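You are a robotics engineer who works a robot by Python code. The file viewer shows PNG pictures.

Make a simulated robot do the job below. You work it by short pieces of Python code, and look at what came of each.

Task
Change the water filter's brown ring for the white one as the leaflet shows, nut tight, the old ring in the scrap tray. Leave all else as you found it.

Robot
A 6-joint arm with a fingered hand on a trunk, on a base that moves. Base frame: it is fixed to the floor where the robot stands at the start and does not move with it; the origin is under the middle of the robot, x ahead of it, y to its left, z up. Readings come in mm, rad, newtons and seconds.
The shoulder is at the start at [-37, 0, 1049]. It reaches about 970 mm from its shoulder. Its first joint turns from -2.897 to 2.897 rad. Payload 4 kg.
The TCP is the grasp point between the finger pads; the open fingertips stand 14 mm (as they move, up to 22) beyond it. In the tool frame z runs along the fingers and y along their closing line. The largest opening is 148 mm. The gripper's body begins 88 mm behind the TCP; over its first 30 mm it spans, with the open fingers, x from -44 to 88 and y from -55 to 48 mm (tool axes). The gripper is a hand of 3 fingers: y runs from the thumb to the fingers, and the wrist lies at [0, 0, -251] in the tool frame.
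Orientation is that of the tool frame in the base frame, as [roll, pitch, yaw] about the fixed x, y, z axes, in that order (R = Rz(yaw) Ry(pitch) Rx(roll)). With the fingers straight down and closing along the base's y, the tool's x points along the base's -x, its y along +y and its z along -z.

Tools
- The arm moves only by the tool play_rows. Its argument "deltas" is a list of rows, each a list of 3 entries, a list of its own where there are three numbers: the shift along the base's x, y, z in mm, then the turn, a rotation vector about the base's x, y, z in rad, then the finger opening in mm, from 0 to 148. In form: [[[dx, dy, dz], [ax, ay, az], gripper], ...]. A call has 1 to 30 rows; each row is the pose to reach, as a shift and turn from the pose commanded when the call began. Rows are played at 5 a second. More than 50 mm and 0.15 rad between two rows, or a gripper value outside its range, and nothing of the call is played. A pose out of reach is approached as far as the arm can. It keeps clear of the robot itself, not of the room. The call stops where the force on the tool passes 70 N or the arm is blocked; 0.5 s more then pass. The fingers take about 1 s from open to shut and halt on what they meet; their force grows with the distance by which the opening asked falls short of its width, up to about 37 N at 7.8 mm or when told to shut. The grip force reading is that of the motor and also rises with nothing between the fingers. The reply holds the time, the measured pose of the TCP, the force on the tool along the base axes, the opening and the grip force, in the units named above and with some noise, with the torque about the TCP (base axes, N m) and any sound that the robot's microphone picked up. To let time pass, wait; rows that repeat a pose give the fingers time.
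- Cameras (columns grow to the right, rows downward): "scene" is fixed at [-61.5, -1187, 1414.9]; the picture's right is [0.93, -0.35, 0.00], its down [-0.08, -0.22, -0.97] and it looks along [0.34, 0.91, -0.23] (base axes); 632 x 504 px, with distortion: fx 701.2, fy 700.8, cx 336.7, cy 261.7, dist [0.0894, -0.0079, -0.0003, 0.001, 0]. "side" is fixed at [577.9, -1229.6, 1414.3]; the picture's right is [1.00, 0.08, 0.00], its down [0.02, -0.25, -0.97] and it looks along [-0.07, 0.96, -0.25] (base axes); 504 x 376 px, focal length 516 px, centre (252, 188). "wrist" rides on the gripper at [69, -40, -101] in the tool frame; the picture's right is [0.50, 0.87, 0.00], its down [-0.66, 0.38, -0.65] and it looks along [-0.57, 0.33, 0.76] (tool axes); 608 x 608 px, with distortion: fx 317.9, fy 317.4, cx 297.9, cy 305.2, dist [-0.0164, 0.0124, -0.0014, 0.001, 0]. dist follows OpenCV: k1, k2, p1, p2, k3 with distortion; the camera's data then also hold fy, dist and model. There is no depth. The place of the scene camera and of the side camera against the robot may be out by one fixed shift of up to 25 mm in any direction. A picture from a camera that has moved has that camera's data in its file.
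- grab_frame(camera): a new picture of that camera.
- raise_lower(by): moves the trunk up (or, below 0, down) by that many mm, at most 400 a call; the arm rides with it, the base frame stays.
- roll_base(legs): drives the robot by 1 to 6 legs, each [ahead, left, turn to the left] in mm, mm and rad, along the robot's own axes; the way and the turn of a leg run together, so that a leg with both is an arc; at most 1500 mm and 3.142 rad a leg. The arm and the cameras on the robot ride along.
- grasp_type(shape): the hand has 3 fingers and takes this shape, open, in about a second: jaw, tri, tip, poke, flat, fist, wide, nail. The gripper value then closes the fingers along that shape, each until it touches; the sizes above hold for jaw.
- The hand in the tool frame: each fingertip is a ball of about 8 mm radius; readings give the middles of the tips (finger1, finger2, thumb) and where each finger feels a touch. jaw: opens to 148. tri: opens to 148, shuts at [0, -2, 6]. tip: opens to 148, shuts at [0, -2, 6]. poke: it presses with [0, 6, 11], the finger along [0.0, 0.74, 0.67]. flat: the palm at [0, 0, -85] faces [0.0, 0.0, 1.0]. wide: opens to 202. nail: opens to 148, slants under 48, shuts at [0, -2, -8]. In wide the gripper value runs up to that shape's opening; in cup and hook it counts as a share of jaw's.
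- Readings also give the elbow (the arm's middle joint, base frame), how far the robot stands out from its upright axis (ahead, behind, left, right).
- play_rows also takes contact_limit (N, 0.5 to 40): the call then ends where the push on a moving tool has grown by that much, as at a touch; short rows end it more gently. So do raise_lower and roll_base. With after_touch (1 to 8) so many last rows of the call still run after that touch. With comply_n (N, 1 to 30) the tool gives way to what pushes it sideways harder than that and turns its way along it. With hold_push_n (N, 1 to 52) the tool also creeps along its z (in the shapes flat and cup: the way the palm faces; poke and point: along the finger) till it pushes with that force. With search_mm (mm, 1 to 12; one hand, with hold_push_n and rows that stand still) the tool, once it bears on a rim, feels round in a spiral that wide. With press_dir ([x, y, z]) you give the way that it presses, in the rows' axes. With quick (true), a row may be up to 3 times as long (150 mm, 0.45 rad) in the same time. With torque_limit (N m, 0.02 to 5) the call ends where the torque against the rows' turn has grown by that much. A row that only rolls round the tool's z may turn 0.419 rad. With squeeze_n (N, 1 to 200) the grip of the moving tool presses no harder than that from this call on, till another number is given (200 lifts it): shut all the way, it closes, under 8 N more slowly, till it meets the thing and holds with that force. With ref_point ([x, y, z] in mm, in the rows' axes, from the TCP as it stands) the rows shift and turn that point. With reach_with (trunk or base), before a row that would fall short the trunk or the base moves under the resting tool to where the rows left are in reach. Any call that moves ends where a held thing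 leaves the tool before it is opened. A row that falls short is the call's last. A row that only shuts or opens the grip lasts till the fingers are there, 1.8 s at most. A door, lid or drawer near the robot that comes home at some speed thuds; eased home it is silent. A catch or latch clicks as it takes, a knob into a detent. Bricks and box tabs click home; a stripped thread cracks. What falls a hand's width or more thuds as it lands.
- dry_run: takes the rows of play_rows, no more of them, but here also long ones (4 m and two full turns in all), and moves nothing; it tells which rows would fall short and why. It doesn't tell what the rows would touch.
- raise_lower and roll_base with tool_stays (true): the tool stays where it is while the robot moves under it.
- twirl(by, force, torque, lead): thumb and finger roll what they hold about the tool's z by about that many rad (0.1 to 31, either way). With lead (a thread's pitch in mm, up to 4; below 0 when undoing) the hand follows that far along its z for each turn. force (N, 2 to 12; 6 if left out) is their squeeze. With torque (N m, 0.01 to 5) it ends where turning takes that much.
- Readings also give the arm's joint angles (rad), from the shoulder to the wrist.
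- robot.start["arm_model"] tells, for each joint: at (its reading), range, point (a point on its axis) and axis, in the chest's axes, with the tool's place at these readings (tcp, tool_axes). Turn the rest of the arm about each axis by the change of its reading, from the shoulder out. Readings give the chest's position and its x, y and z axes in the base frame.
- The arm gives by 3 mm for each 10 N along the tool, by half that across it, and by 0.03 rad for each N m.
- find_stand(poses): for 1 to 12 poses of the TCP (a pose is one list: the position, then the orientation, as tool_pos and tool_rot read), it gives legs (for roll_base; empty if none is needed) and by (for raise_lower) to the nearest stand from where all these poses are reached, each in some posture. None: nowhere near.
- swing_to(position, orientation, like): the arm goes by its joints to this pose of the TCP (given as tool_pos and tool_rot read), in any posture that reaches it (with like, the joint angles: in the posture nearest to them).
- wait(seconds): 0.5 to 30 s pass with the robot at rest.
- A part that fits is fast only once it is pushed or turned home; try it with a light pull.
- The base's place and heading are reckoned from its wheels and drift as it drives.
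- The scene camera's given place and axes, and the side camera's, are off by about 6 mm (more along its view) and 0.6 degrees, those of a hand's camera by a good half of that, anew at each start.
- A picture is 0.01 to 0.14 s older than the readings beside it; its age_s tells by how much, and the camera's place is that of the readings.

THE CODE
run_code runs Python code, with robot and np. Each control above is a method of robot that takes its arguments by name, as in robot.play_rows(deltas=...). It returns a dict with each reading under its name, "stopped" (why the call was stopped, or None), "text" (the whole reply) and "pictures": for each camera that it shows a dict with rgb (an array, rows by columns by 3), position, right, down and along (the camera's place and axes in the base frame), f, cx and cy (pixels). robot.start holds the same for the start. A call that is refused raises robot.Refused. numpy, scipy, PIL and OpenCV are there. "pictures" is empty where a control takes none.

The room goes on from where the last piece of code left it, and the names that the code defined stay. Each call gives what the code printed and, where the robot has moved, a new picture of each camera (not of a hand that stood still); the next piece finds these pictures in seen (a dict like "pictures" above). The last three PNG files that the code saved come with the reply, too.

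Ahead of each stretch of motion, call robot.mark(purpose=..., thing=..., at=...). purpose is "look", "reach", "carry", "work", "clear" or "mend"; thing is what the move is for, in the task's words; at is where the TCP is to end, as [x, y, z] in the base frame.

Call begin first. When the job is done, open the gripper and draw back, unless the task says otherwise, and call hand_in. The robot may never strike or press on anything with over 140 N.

Request:
begin()

```text
The code runs in /workdir/runs/start0.
time_s: 0.0
tool_pos: [417.1, -71.1, 1135.0]
tool_rot: [3.141, 0.0, -3.141]
ft_force: [0.0, -0.2, -0.2]
moment: [-0.04, 0.02, 0.0]
opening: 148.0
gripper_force: 0.0
shape: jaw
fingertips: [[71.0, 41.2, 5.6], [-70.6, 40.7, 6.4], [-0.1, -81.8, 6.1]]
joint angles: [0.18, 0.024, 0.0, 1.543, 0.033, 1.398, -1.754]
elbow: [76.5, -8.9, 1406.0]
trunk travel left (down, up): [-200.0, 117.0]
robot x, y, heading: [0.5, -0.0, -0.002]
stands out: [499.0, 309.0, 367.0, 260.0]
chest position: [-66.4, 0.7, 1053.8]
chest axes: [[0.9839, 0.0, -0.1789], [0.0, 1.0, 0.0], [0.1789, 0.0, 0.9839]]
at 0 s; pictures: scene, wrist, side
```

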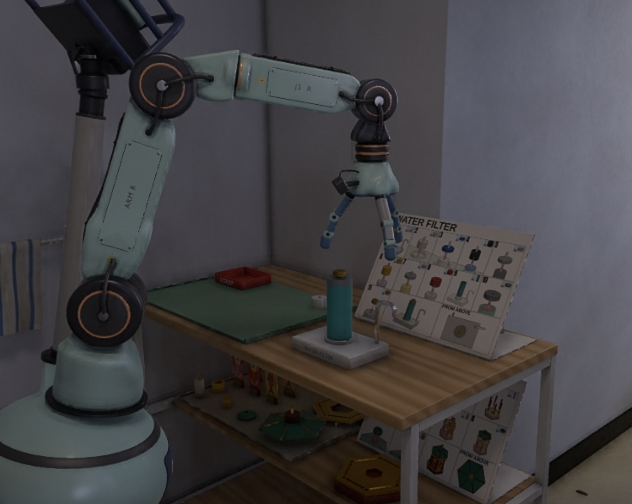

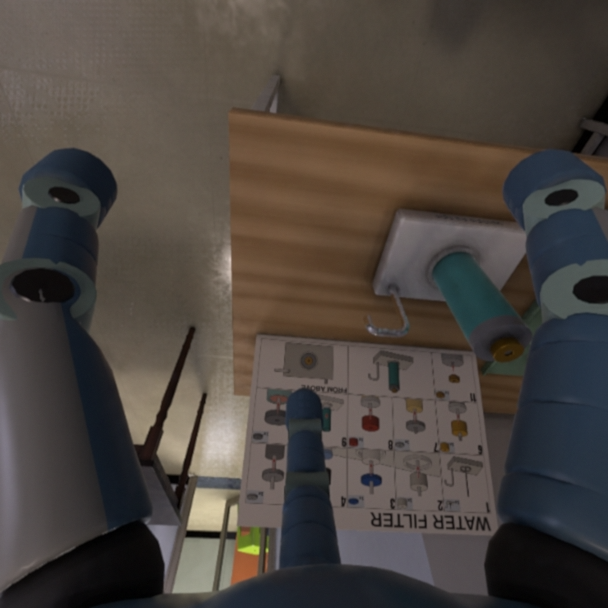

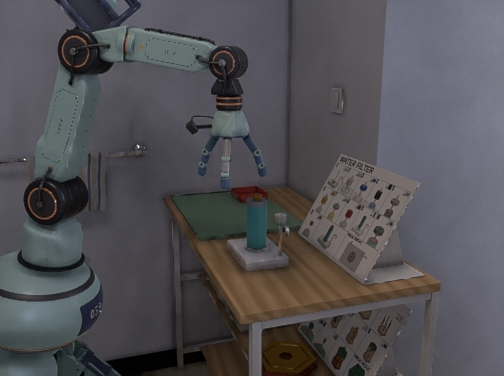

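```python
import cv2, numpy as np
from PIL import Image
print(robot.start.keys())
for k,v in robot.start['pictures'].items():
    print(k,{a:(b if a!='rgb' else b.shape) for a,b in v.items()})
print(robot.start['arm_model'])
def crop(pic,box,s,name,rot=False):
    im=Image.fromarray(pic['rgb'] if isinstance(pic,dict) else pic).crop(box)
    im=im.resize((int(im.width*s),int(im.height*s)),Image.BICUBIC)
    if rot: im=im.rotate(180)
    im.save(name)
P=robot.start['pictures']
crop(P['wrist'],(230,320,510,545),4,'a.png',True)
crop(P['scene'],(340,200,550,370),5,'b.png')
crop(P['scene'],(130,240,410,390),4,'c.png')
```

```text
dict_keys(['stopped', 'text', 'time_s', 'tool_pos', 'tool_rot', 'ft_force', 'moment', 'opening', 'gripper_force', 'shape', 'fingertips', 'joint angles', 'elbow', 'trunk travel left (down, up)', 'robot x, y, heading', 'stands out', 'chest position', 'chest axes', 'pictures', 'arm_model'])
scene {'position': array([  -61.5, -1187. ,  1414.9]), 'right': array([ 0.9349, -0.3548,  0.    ]), 'down': array([-0.0828, -0.2181, -0.9724]), 'along': array([ 0.345 ,  0.9091, -0.2333]), 'f': 701.2, 'cx': 336.7, 'cy': 261.7, 'fy': 700.8, 'dist': array([ 0.0894, -0.0079, -0.0003,  0.001 ,  0.    ]), 'model': 'radial', 'age_s': 0.093, 'rgb': (504, 632, 3)}
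wrist {'position': array([ 348.4, -109.8, 1236.8]), 'right': array([-0.5007,  0.8656, -0.0012]), 'down': array([0.6542, 0.3793, 0.6544]), 'along': array([ 0.5669,  0.3268, -0.7562]), 'f': 317.9, 'cx': 297.9, 'cy': 305.2, 'fy': 317.4, 'dist': array([-0.0164,  0.0124, -0.0014,  0.001 ,  0.    ]), 'model': 'radial', 'age_s': 0.041, 'rgb': (608, 608, 3)}
side {'position': array([  577.9, -1229.6,  1414.3]), 'right': array([0.997 , 0.0769, 0.    ]), 'down': array([ 0.0195, -0.2522, -0.9675]), 'along': array([-0.0744,  0.9646, -0.2529]), 'f': 516.5, 'cx': 252.0, 'cy': 188.0, 'age_s': 0.072, 'rgb': (376, 504, 3)}
{'at': [0.18029, 0.02391, 0.0, 1.54305, 0.03246, 1.39749, -1.75388], 'range': [[-2.86234, 2.86234], [-1.46608, 2.05949], [0.0, 0.0], [0.03491, 2.56563], [-2.86234, 2.86234], [-2.00713, 2.00713], [-3.00197, 3.00197]], 'point': [[30.0, 0.0, -167.5], [30.0, 0.0, 0.0], [32.6, -0.5, 112.3], [76.2, -8.4, 373.4], [184.8, -28.2, 411.8], [416.0, -70.4, 412.8], [428.6, -70.4, 343.9]], 'axis': [[0.0, 0.0, -1.0], [0.1793, 0.9838, 0.0], [0.0, 0.0, 0.0], [0.1793, 0.9838, 0.0], [0.9838, -0.1793, 0.0039], [0.1791, 0.9833, 0.0325], [0.1792, -0.0001, -0.9838]], 'slides': [False, False, False, False, False, False, False], 'tcp': [460.9, -70.4, 166.1], 'tool_axes': [[-0.9838, 0.0, -0.1792], [0.0, 1.0, -0.0001], [0.1792, -0.0001, -0.9838]]}
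at 0 s; pictures: a.png, b.png, c.png
```

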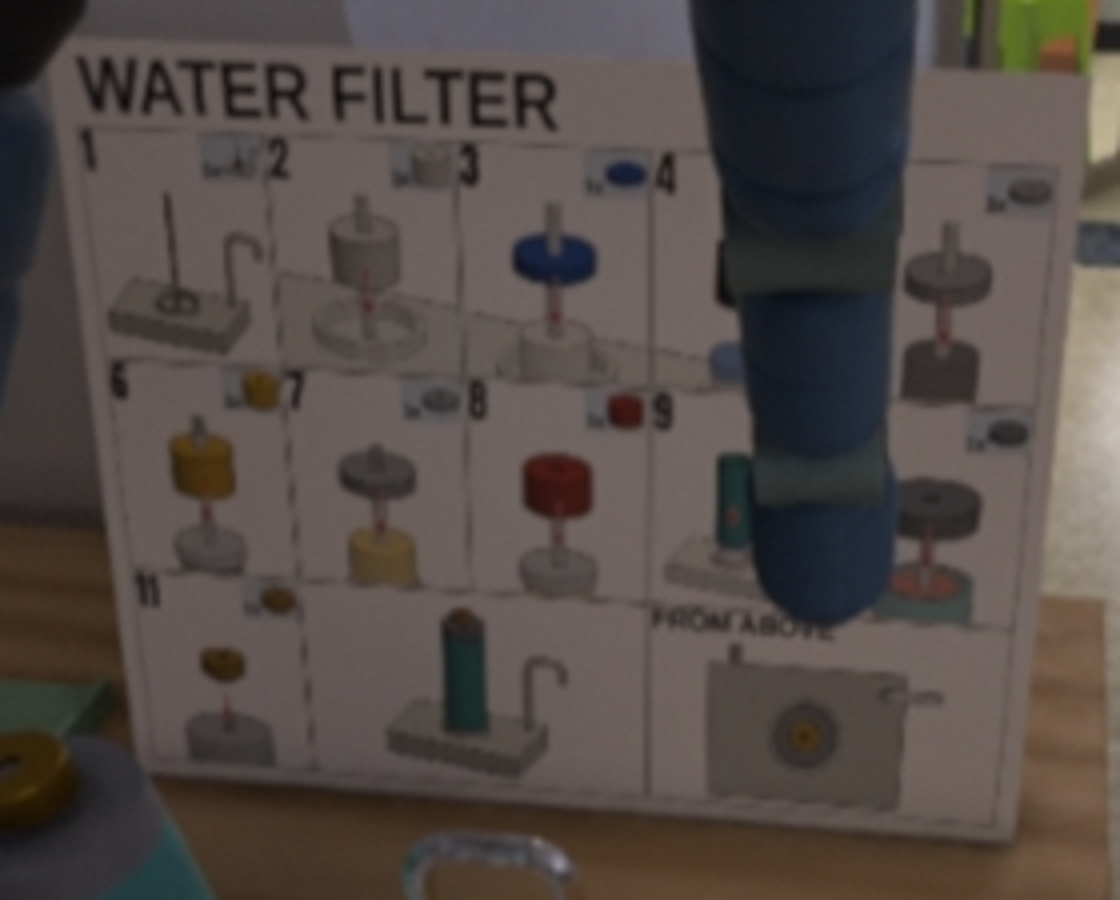

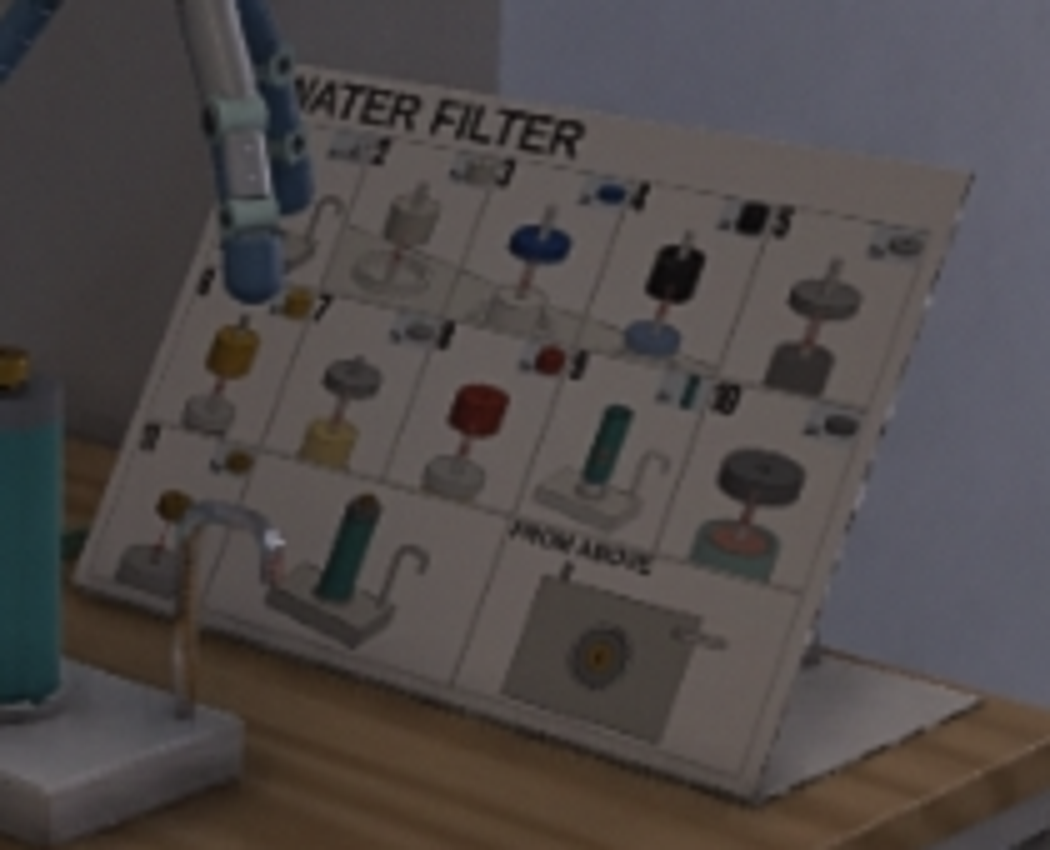

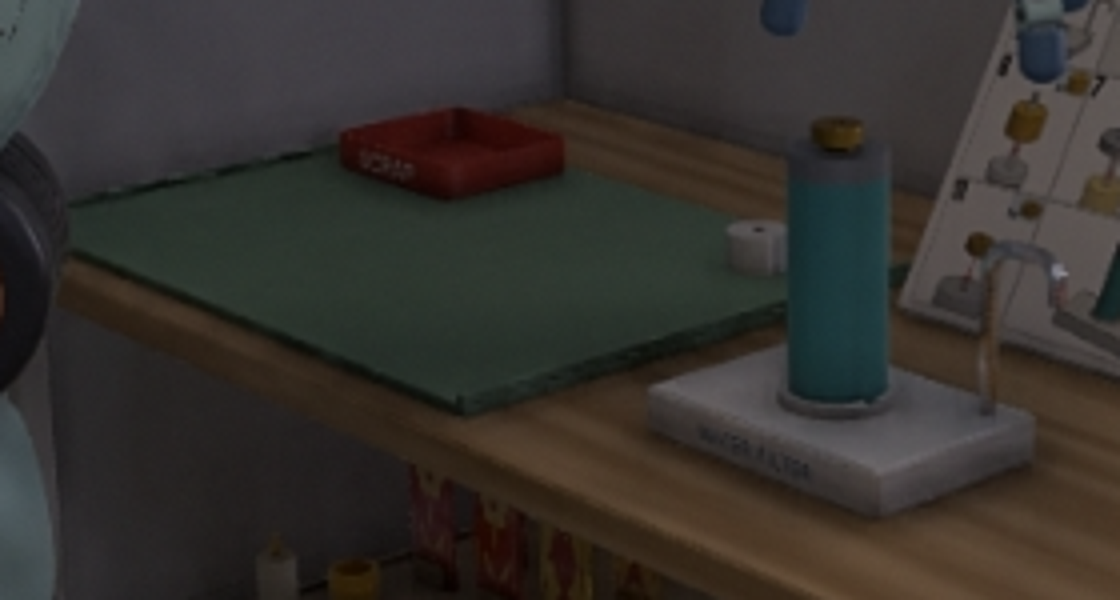

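```python
def grab(cam,n=1):
    ps=[]
    for i in range(n):
        r=robot.grab_frame(camera=cam)
        ps.append(r['pictures'][cam])
    p=dict(ps[-1]); p['rgb']=np.clip(np.mean([q['rgb'].astype(float) for q in ps],0),0,255).astype(np.uint8)
    return p
S0=grab('scene',8); D0=grab('side',8); W0=grab('wrist',8)
def crop(pic,box,s,name,rot=False,gain=1.0,grid=0):
    a=pic['rgb'] if isinstance(pic,dict) else pic
    x0,y0,x1,y1=[int(round(b)) for b in box]
    a=np.clip(255*(a/255.*gain),0,255).astype(np.uint8)
    im=np.array(Image.fromarray(a).crop((x0,y0,x1,y1)))
    im=cv2.resize(im,None,fx=s,fy=s,interpolation=cv2.INTER_CUBIC)
    if grid:
        for u in range((x0//grid+1)*grid,x1,grid):
            X=int((u-x0+0.5)*s); cv2.line(im,(X,0),(X,10),(255,255,0),1); cv2.putText(im,str(u),(X-12,22),0,0.4,(255,255,0),1)
        for v in range((y0//grid+1)*grid,y1,grid):
            Y=int((v-y0+0.5)*s); cv2.line(im,(0,Y),(10,Y),(255,255,0),1); cv2.putText(im,str(v),(12,Y+4),0,0.4,(255,255,0),1)
    im=Image.fromarray(im)
    if rot: im=im.rotate(180)
    im.save(name)
crop(S0,(285,255,405,375),8,'a.png',gain=1.7,grid=10)
crop(D0,(205,175,315,285),9,'b.png',gain=1.7,grid=10)
crop(W0,(360,195,560,395),5,'c.png',gain=1.6,grid=10)
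```

```text
at 0 s; pictures: a.png, b.png, c.png
```

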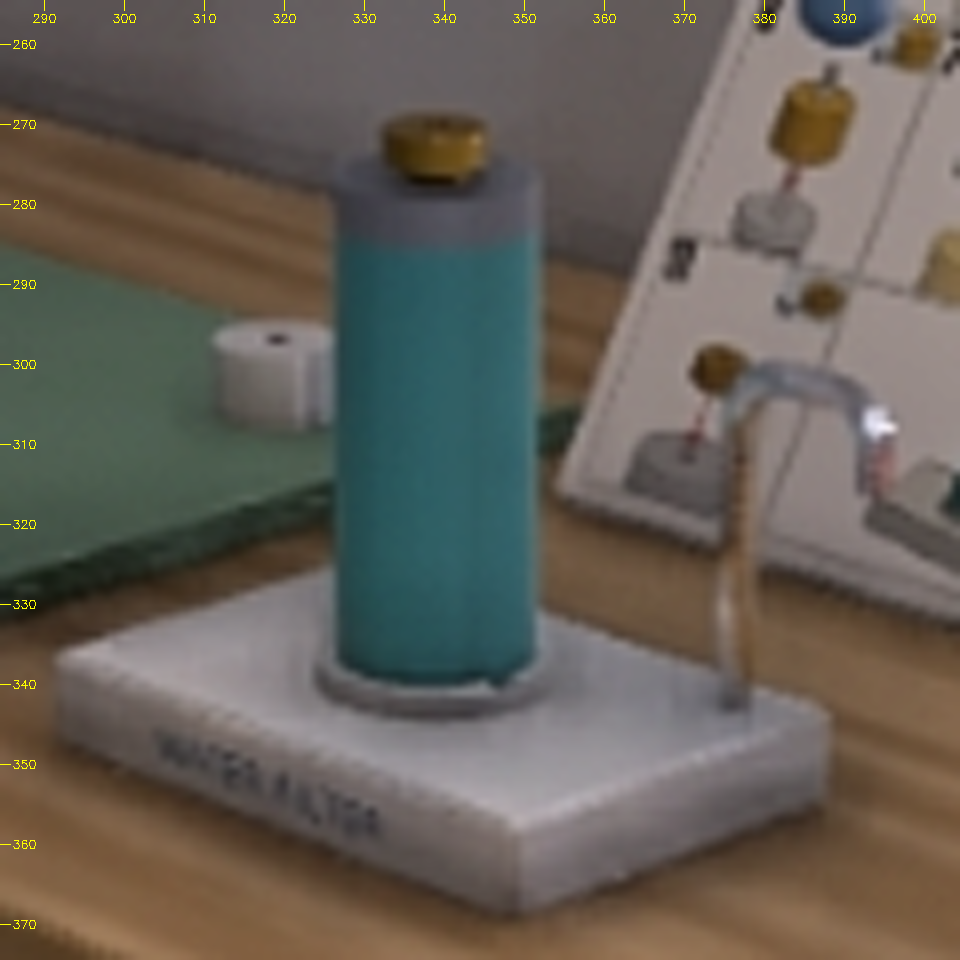

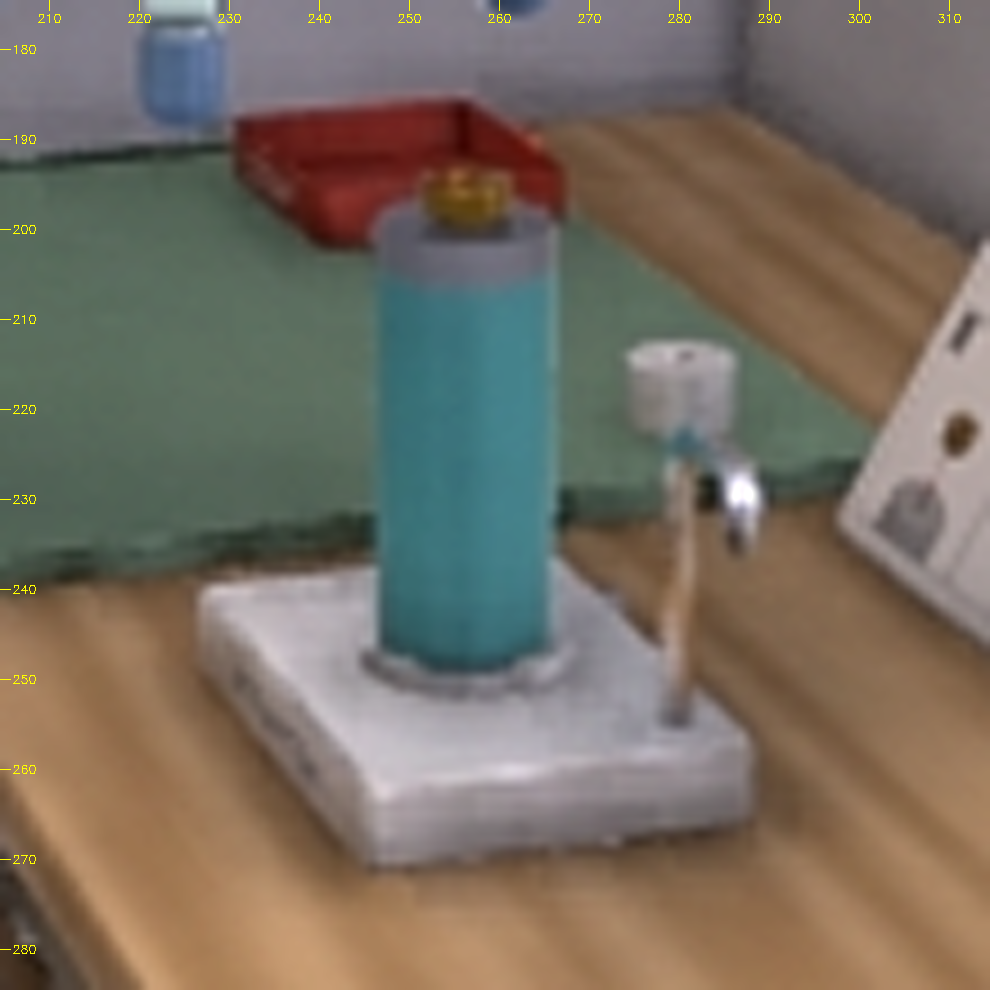

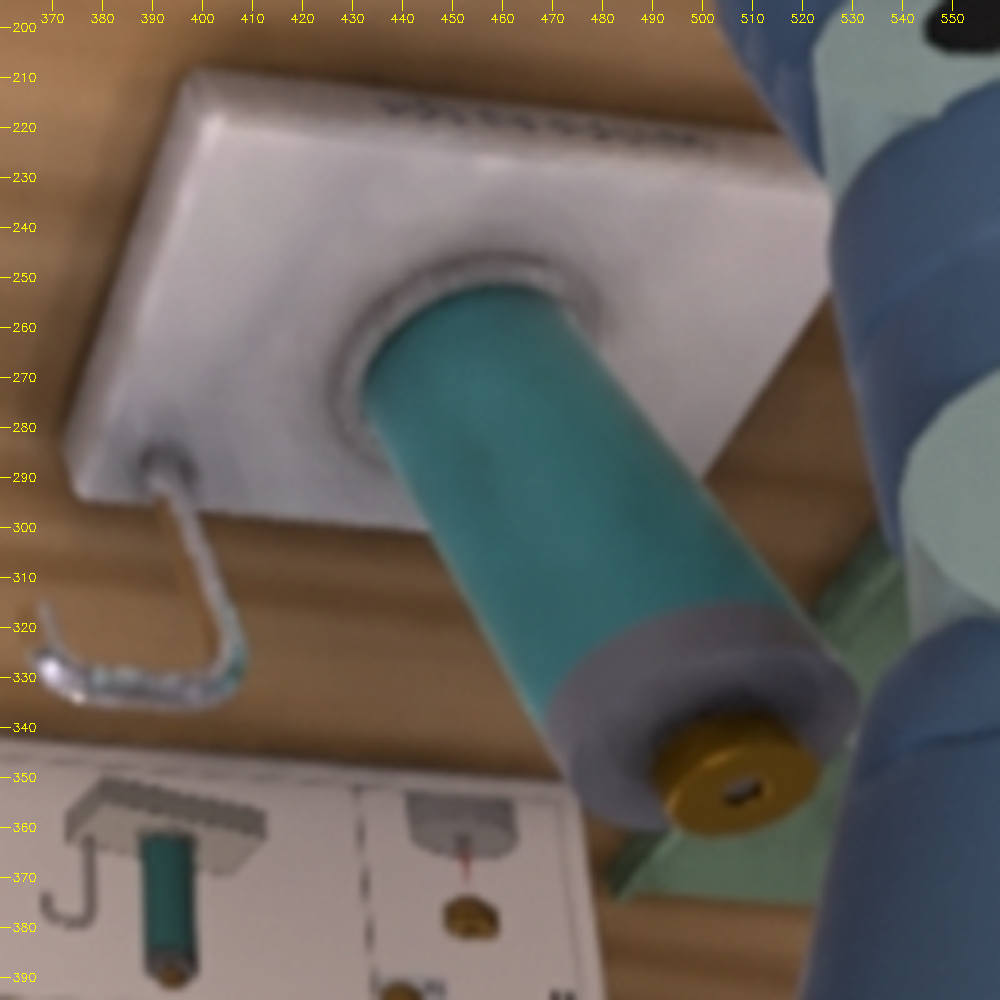

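```python
from scipy.spatial.transform import Rotation as Rot
from scipy.optimize import least_squares
np.set_printoptions(precision=2,suppress=True,linewidth=150)
def Kd(p):
    return np.array([[p['f'],0,p['cx']],[0,p.get('fy',p['f']),p['cy']],[0,0,1.]]), np.array(p.get('dist',np.zeros(5)),float)
def Rc(p): return np.array([p['right'],p['down'],p['along']],float)
def ray(p,uv):
    K,d=Kd(p); x=cv2.undistortPoints(np.array([[uv]],float),K,d)[0,0]
    v=Rc(p).T@np.array([x[0],x[1],1]); return np.array(p['position'],float),v/np.linalg.norm(v)
def proj(p,X):
    K,d=Kd(p); X=np.atleast_2d(np.array(X,float)); Xc=(X-p['position'])@Rc(p).T
    return cv2.projectPoints(Xc,np.zeros(3),np.zeros(3),K,d)[0][:,0,:]
def tri(*obs):
    A=np.zeros((3,3));b=np.zeros(3)
    for p,uv in obs:
        o,v=ray(p,uv);M=np.eye(3)-np.outer(v,v);A+=M;b+=M@o
    X=np.linalg.solve(A,b); return X,[proj(p,X)[0]-uv for p,uv in obs]
def onz(p,uv,z):
    o,v=ray(p,uv); return o+v*(z-o[2])/v[2]
pts={'nut':[(338.9,270.3),(256.3,194.3),(508,352.5)],
'c1top':[(349.5,356.8),(246.5,262.5),(402,219)],
'c1bot':[(349.5,368.5),(246,271),(398,208.5)],
'c2top':[(388.3,344),(288,257),(375,294)],
'spoutfoot':[(376.3,342.5),(279.8,254.3),(392.5,287.5)],
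}
for k,(a,b,c) in pts.items():
    print(k,tri((S0,a),(D0,b)),tri((S0,a),(D0,b),(W0,c)),sep='\n   ')
print('ring',tri((S0,(319.2,297)),(D0,(280.5,214))))
print('c3',tri((S0,(291.5,336.7)),(D0,(226.7,240.3))))
print('mat',tri((S0,(245.5,339.5)),(D0,(198,238))))
r=robot.start
R0=Rot.from_euler('xyz',r['tool_rot']).as_matrix()
for t in r['fingertips']:
    X=r['tool_pos']+R0@np.array(t); print(X,proj(S0,X),proj(D0,X),proj(W0,X))
crop(S0,(130,250,350,350),5,'a.png',gain=1.7,grid=10)
crop(D0,(155,130,315,250),7,'b.png',gain=1.7,grid=10)
crop(S0,(305,190,415,270),9,'c.png',gain=1.7,grid=10)
```

```text
nut
   (array([ 478.74,  220.25, 1024.57]), [array([0.4 , 3.96]), array([ 0.03, -3.05])])
   (array([ 471.67,  212.6 , 1022.94]), [array([-1.35,  5.78]), array([-2.58, -1.87]), array([-5.51, 11.57])])
c1top
   (array([459.83, 105.72, 861.83]), [array([0.82, 5.52]), array([ 0.1 , -4.23])])
   (array([451.65,  95.1 , 864.39]), [array([-0.92,  6.65]), array([-3.19, -3.71]), array([-5.67,  9.45])])
c1bot
   (array([458.67, 102.63, 837.25]), [array([0.81, 5.34]), array([ 0.11, -4.09])])
   (array([450.08,  93.37, 839.59]), [array([-1.34,  6.47]), array([-3.28, -3.64]), array([-6.19,  9.7 ])])
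c2top
   (array([574.43, 158.88, 858.69]), [array([0.69, 4.61]), array([ 0.05, -3.63])])
   (array([567.02, 149.45, 859.03]), [array([-0.55,  6.29]), array([-2.58, -2.58]), array([-2.9 ,  7.41])])
spoutfoot
   (array([550.63, 171.52, 861.05]), [array([0.66, 4.56]), array([ 0.06, -3.57])])
   (array([543.02, 162.3 , 861.46]), [array([-0.78,  6.18]), array([-2.67, -2.6 ]), array([-3.47,  7.75])])
ring (array([543.81, 538.76, 867.16]), [array([0.43, 3.74]), array([ 0.03, -2.86])])
c3 (array([383.36, 273.88, 861.49]), [array([0.56, 4.59]), array([ 0.08, -3.41])])
mat (array([285.62, 315.11, 852.35]), [array([0.6 , 5.05]), array([ 0.09, -3.65])])
[ 346.08  -29.94 1129.42] [[320.28 256.97]] [[194.46 174.96]] [[508.71 181.02]]
[ 487.68  -30.35 1128.62] [[392.   251.32]] [[252.95 176.37]] [[296.5  390.78]]
[ 417.25 -152.9  1128.85] [[385.   269.46]] [[216.41 188.69]] [[ 85.59 180.71]]
at 0 s; pictures: a.png, b.png, c.png
```

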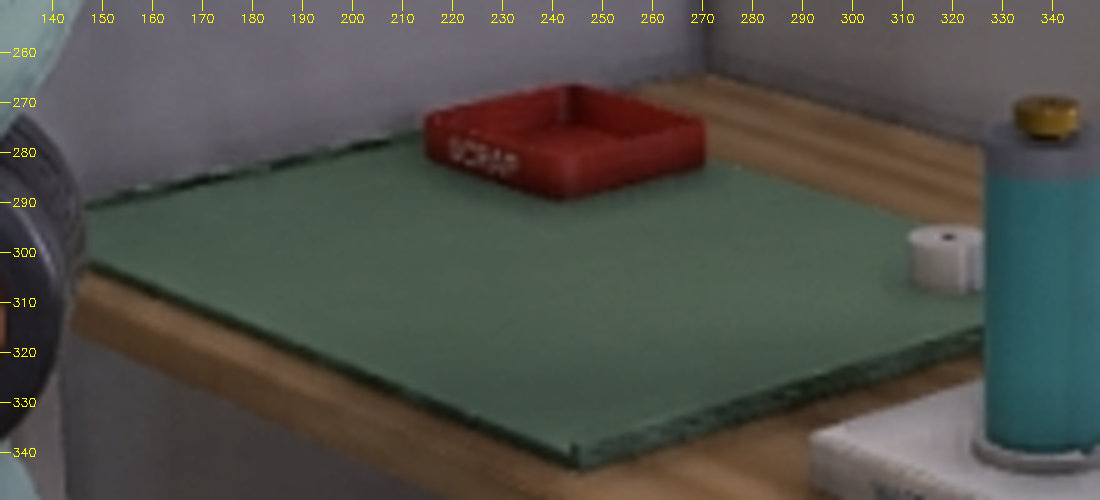

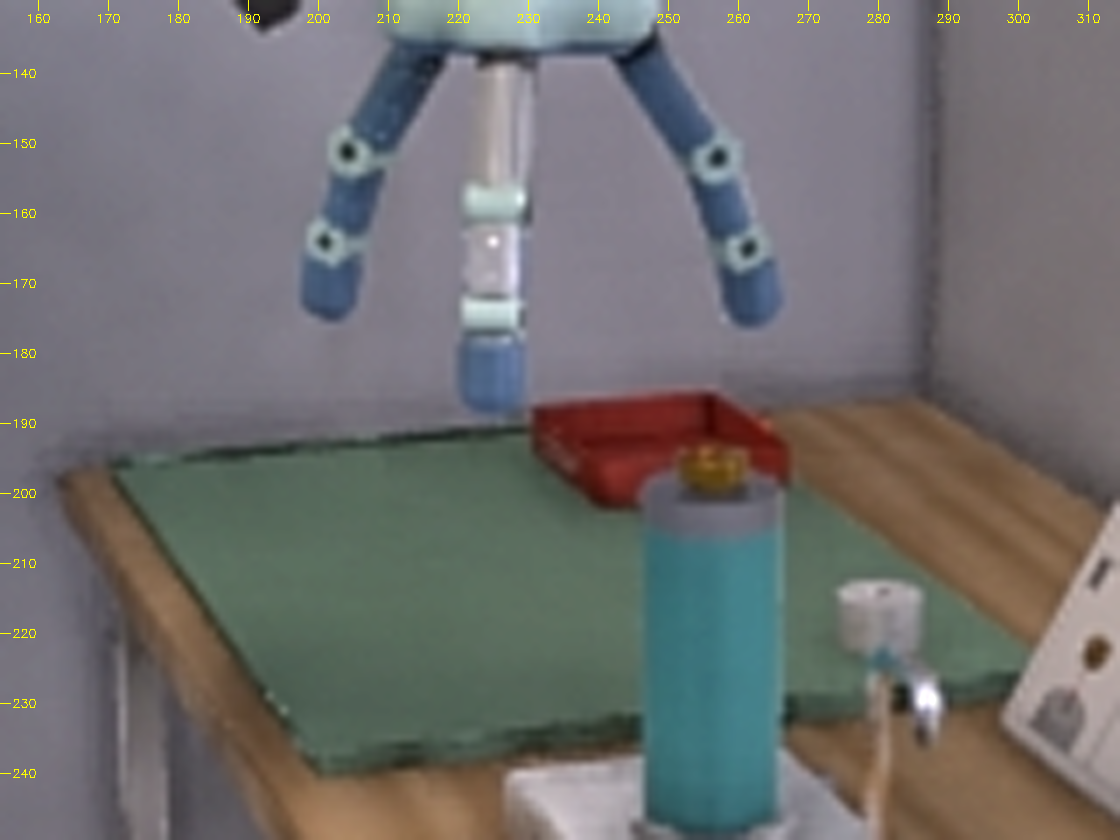

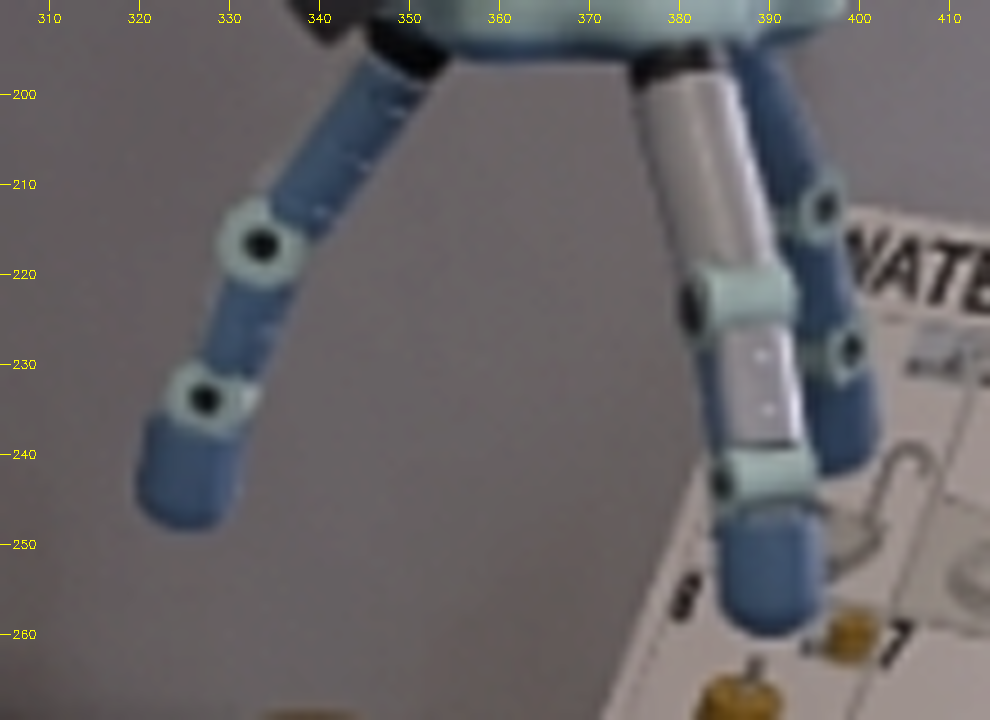

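```python
crop(W0,(0,130,608,608),2,'a.png',gain=1.6,grid=20)
crop(S0,(340,195,570,440),4.5,'b.png',gain=1.7,grid=10)
crop(D0,(235,140,455,340),5,'c.png',gain=1.5,grid=10)
```

```text
at 0 s; pictures: a.png, b.png, c.png
```

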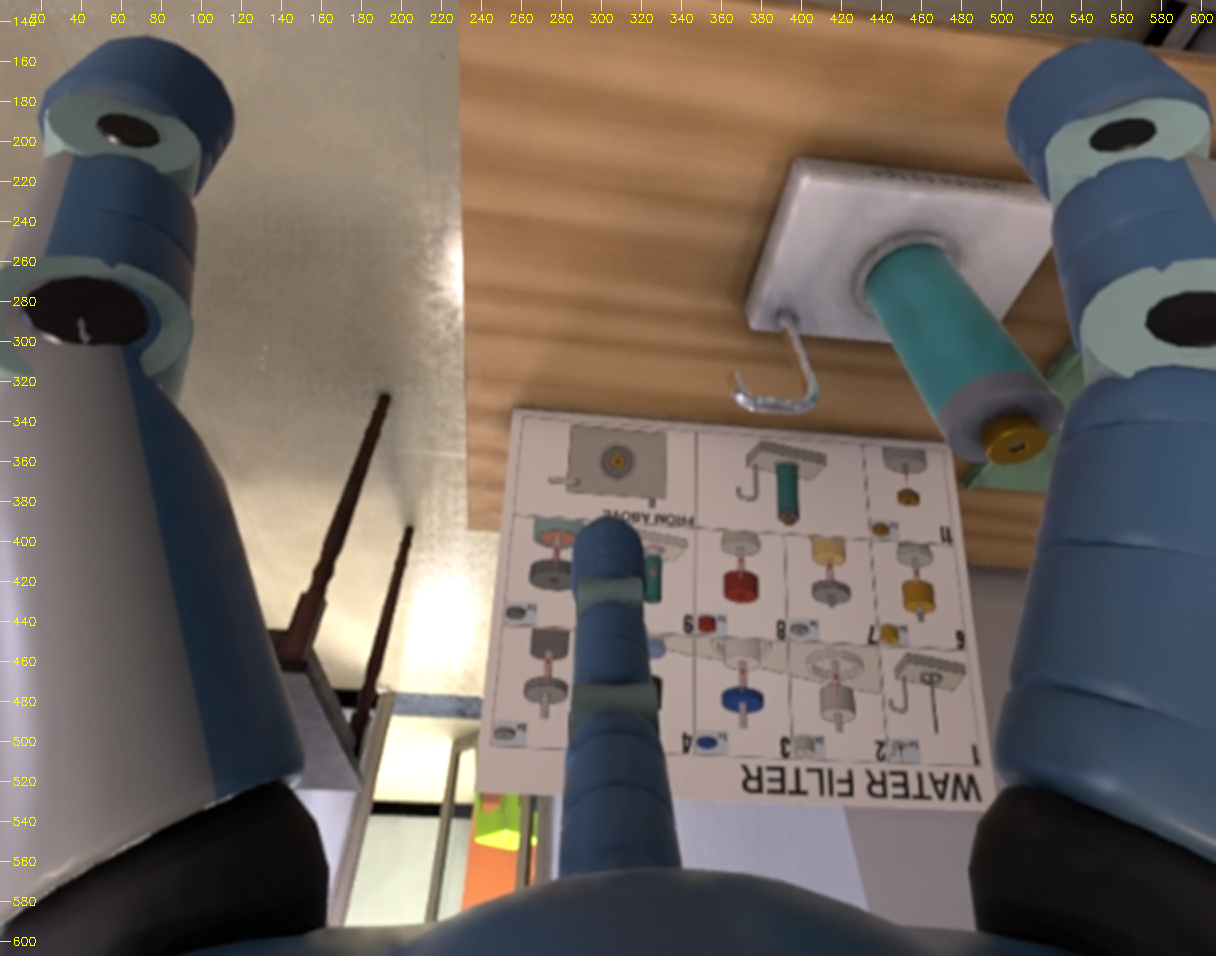

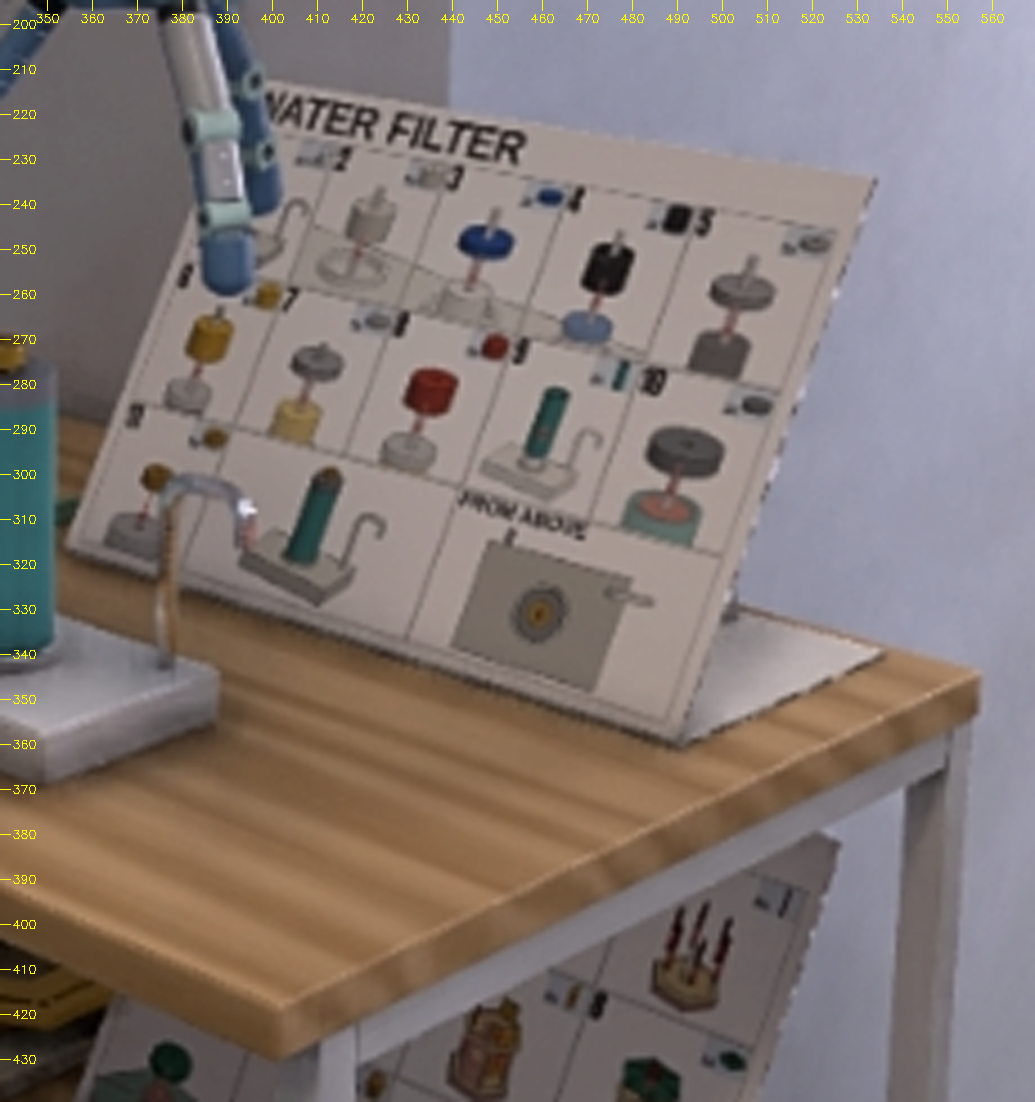

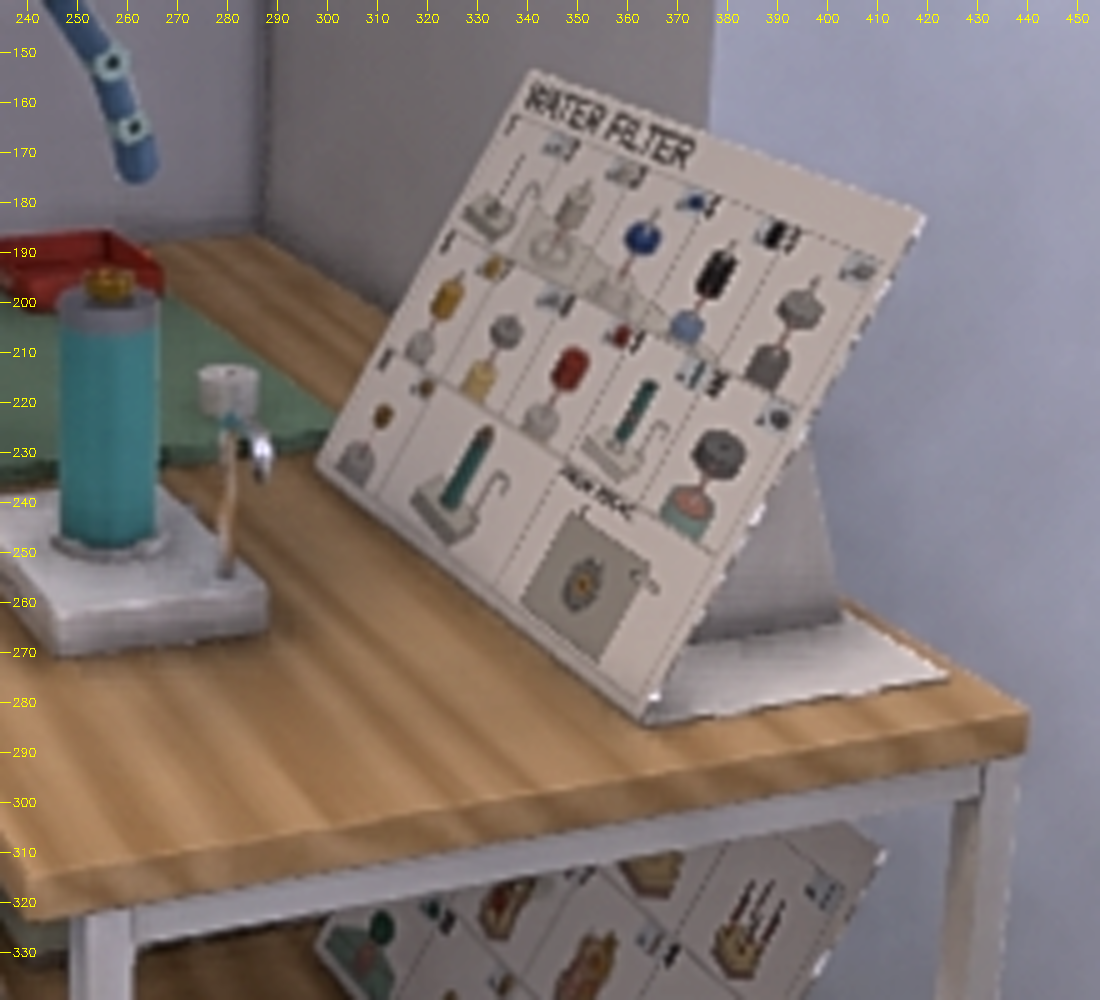

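```python
def pose(r): return np.array(r['tool_pos'],float),Rot.from_euler('xyz',r['tool_rot']).as_matrix()
def adj(p,dt,dr):
    # shift dt and turn dr, both in the camera's own axes
    q=dict(p); R=Rc(p); q['position']=np.array(p['position'],float)+R.T@dt
    R2=Rot.from_rotvec(dr).as_matrix().T@R
    q['right'],q['down'],q['along']=R2; return q
LM={'blue':[(447.4,248.4),(363,187),(370.5,479.5)],'red':[(435.6,281.7),(348.7,213.2),(369.8,422.3)],
'yel':[(386.3,269.8),(324.2,199.2),(458.5,428)],'above':[(459.2,330.9),(351,256.3),(308.5,360.3)],
'lbr':[(490.3,359.5),(363.5,283.7),(256.5,334)],'tfr':[(403,418.3),(239,316),(230,110)],'tbr':[(557,344.5),(440,282),(233.5,394)],
'n11':[(374,300.6),(311.2,222.7),(453.7,378)],'g5':[(504.3,259.5),(394.3,201.3),(272.5,474.5)],
'nut':[(338.9,270.3),(256.3,194.3),(508,352.5)],'c1top':[(349.5,356.8),(246.5,262.5),(402,219)],'c1bot':[(349.5,368.5),(246,271),(398,208.5)],
'c2top':[(388.3,344),(288,257),(375,294)],'spoutfoot':[(376.3,342.5),(279.8,254.3),(392.5,287.5)],
'ring':[(319.2,297),(280.5,214),None],'c3':[(291.5,336.7),(226.7,240.3),None],'tbl':[(271,264.3),(285.5,186.3),None],
'trayb':[(243.8,266.5),(256.3,185.7),None],'trayl':[(214.5,272.5),(230.5,187.8),None]}
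names=list(LM); X0=np.array([tri((S0,LM[k][0]),(D0,LM[k][1]))[0] for k in names])
p0,R0=pose(robot.start)
def fpt(az,side,rho,w,z):
    a=np.radians(az); return np.array([rho*np.cos(a)-side*w*np.sin(a),rho*np.sin(a)+side*w*np.cos(a),z])
def cams(x):
    S=adj(S0,x[0:3],x[3:6]);D=adj(D0,x[6:9],x[9:12]);W=adj(W0,x[12:15],x[15:18])
    S['position']=S['position']+x[18:21];D['position']=D['position']+x[18:21]; return S,D,W
def res(x):
    S,D,W=cams(x); e=[]
    e+=list(x[0:3]/[4,4,7])+list(x[3:6]/0.007)+list(x[6:9]/[4,4,7])+list(x[9:12]/0.007)+list(x[12:15]/3)+list(x[15:18]/0.004)+list(x[18:21]/12)
    a=x[21:24];b=x[24:27];X=x[27:].reshape(-1,3)
    for k,Xi in zip(names,X):
        for c,uv,s in zip((S,D,W),LM[k],(.6,.6,1.)):
            if uv is not None: e+=list((proj(c,Xi)[0]-uv)/s)
    T=lambda t:p0+R0@np.array(t)
    for c,t,uv,s in [(S,fpt(30,0,82,0,6),(325.3,243.8),.7),(S,fpt(-90,0,82,0,6),(390.1,255.2),.7),(D,fpt(30,0,82,0,6),(201.6,171.8),.7),(D,fpt(150,0,82,0,6),(262,172.7),.7),(D,fpt(-90,0,82,0,6),(224.7,184.5),.7),
      (S,fpt(30,-1,*a),(327.3,233.8),.4),(S,fpt(30,-1,*b),(333.6,216.6),.4),(D,fpt(30,-1,*a),(201,164),.4),(D,fpt(30,-1,*b),(204.2,151.2),.4),
      (D,fpt(150,1,*a),(261.3,165),.4),(D,fpt(150,1,*b),(257,152),.4),(S,fpt(150,1,*a),(399.2,228.3),.5),(S,fpt(150,1,*b),(396.3,212.2),.5),
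      (S,fpt(-90,1,*a),(384.6,243.2),.5),(S,fpt(-90,1,*b),(381.3,224),.5),
      (W,fpt(-90,1,*a),(63.8,194.3),1),(W,fpt(30,-1,*a),(560.8,196.5),1),(W,fpt(-90,1,*b),(43,285),1.5),(W,fpt(150,0,82,0,6),(303.5,403),2)]:
        e+=list((proj(c,T(t))[0]-uv)/s)
    e.append((proj(W,T(fpt(150,0,a[0],0,a[2])))[0][0]-304.8)/.7);e.append((proj(W,T(fpt(150,0,b[0],0,b[2])))[0][0]-306.5)/.7)
    e.append((X[names.index('tfr')][2]-X[names.index('tbr')][2])/1);e.append((X[names.index('tfr')][2]-X[names.index('tbl')][2])/1);e.append((X[names.index('tfr')][2]-X[names.index('c1bot')][2])/1)
    return np.array(e)
x0=np.r_[np.zeros(21),78,9,-10,70,10,-40,X0.ravel()]
sol=least_squares(res,x0,loss='soft_l1',x_scale='jac');x=sol.x
print(sol.cost,x[:3],x[3:6]*57.3,x[6:9],x[9:12]*57.3,x[12:15],x[15:18]*57.3,x[18:21],x[21:27])
print(res(x)[-43:])
L=dict(zip(names,x[27:].reshape(-1,3)))
for k in names: print(k,L[k])
Sc,Dc,Wc=cams(x); xcal=x.copy()
zt=L['tfr'][2]
print('mat',[onz(Sc,uv,zt+5) for uv in [(245.5,340),(148,291),(148,302)]],onz(Dc,(171,196),zt+5),onz(Wc,(484,374),zt+5))
print('tray',[onz(Sc,uv,zt+5) for uv in [(242.5,289.5),(214.5,281),(270.5,283)]])
print('tfl',onz(Dc,(163,197),zt))
```

```text
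22.15886456236376 [ 2.32  2.86 -8.95] [-0.42  0.04 -0.  ] [-2.22 -1.73 18.49] [ 0.05 -0.04 -0.09] [-4.2  -3.83  6.69] [ 0.21 -0.05 -0.13] [-15.82  -5.36  -9.84] [ 77.86   8.1  -14.68  65.56   9.5  -46.39]
[ 0.71  0.15 -0.12  0.23  0.27 -0.3  -0.92  0.01  0.13  0.6  -0.15 -0.17  0.62  0.24 -0.67 -0.32 -0.26  0.08  0.18 -0.15 -0.11  0.16 -0.24 -0.15
  0.07  0.47  0.49  0.24  0.15 -0.74  0.79  0.58  0.36 -0.65 -0.18 -0.01  0.26  0.03 -0.31 -0.71  0.21 -0.15 -1.14]
blue [ 768.08  264.07 1024.22]
red [728.82 246.94 948.12]
yel [665.77 393.78 947.98]
above [726.89 125.5  862.86]
lbr [749.9   30.07 826.01]
tfr [ 447.3  -148.57  821.61]
tbr [953.7   68.43 821.4 ]
n11 [625.42 376.74 873.51]
g5 [ 831.03  117.75 1024.34]
nut [ 460.03  199.78 1012.66]
c1top [441.94  90.72 851.06]
c1bot [440.81  91.78 822.75]
c2top [555.21 139.98 848.84]
spoutfoot [531.74 153.58 850.64]
ring [523.88 514.72 855.93]
c3 [366.22 258.92 849.23]
tbl [ 534.89 1040.56  821.76]
trayb [411.12 910.15 856.34]
trayl [307.35 853.13 860.25]
mat [array([276.54, 336.05, 826.61]), array([109.62, 840.43, 826.61]), array([ 97.46, 729.12, 826.61])] [ 61.37 822.95 826.61] [620.82 483.7  826.61]
tray [array([369.56, 757.32, 826.61]), array([311.25, 880.05, 826.61]), array([465.77, 796.65, 826.61])]
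tfl [ 27.4  822.56 821.61]
at 0 s; pictures: none, as the robot has not moved
```

```python
def ori(az,tilt=0.):
    # tool y points (level part) along azimuth az; the hand leans back toward the thumb by tilt
    a=np.radians(az);t=np.radians(tilt);h=np.array([np.cos(a),np.sin(a),0]);up=np.array([0,0,1.])
    y=h*np.cos(t)+up*np.sin(t); z=h*np.sin(t)-up*np.cos(t)
    return np.column_stack([np.cross(y,z),y,z])
def eul(R): return list(Rot.from_matrix(R).as_euler('xyz'))
poses=[[460,200,1150]+eul(ori(0)),[460,200,880]+eul(ori(0,23)),[524,515,850]+eul(ori(25,23)),[388,838,860]+eul(ori(50,23)),[300,450,835]+eul(ori(25)),[300,620,835]+eul(ori(40))]
print(robot.find_stand(poses=[[float(v) for v in p] for p in poses])['text'])
for p in poses:
    d=np.array(p[:3])-p0; rv=Rot.from_matrix(Rot.from_euler('xyz',p[3:]).as_matrix()@R0.T).as_rotvec()
    print(p[:3],robot.dry_run(deltas=[[d.tolist(),rv.tolist(),100]])['text'])
crop(S0,(0,0,632,504),2,'a.png',gain=1.7);crop(D0,(0,0,504,376),2.5,'b.png',gain=1.6)
```

```text
legs: [[75.0, 300.0, 0.0]]
by: 0.0
[460, 200, 1150] every row is in reach
fingertips at the last pose, as now bent (base frame): [[500.0, 272.0, 1144.0], [500.0, 130.0, 1144.0], [377.0, 201.0, 1144.0]]
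[460, 200, 880] every row is in reach
fingertips at the last pose, as now bent (base frame): [[500.0, 272.0, 890.0], [499.0, 130.0, 890.0], [386.0, 201.0, 842.0]]
[524, 515, 850] every row is in reach
fingertips at the last pose, as now bent (base frame): [[530.0, 597.0, 860.0], [590.0, 468.0, 860.0], [457.0, 485.0, 812.0]]
[388, 838, 860] would fall short: row 1 (row 1: the arm is stretched; short by 174.0 mm and 0.14 rad; no clear posture reaches the last pose from here; it does with the base 141.0 mm ahead and 141.0 to the left; with reach_with the robot looks for a place from which the rows are in reach)
fingertips at the last pose, as now bent (base frame): [[359.0, 915.0, 870.0], [468.0, 824.0, 870.0], [340.0, 783.0, 822.0]]
[300, 450, 835] every row is in reach
fingertips at the last pose, as now bent (base frame): [[307.0, 532.0, 829.0], [366.0, 404.0, 829.0], [225.0, 416.0, 829.0]]
[300, 620, 835] every row is in reach
fingertips at the last pose, as now bent (base frame): [[285.0, 701.0, 829.0], [376.0, 593.0, 829.0], [237.0, 568.0, 829.0]]
at 0 s; pictures: scene, wrist, side, a.png, b.png
```

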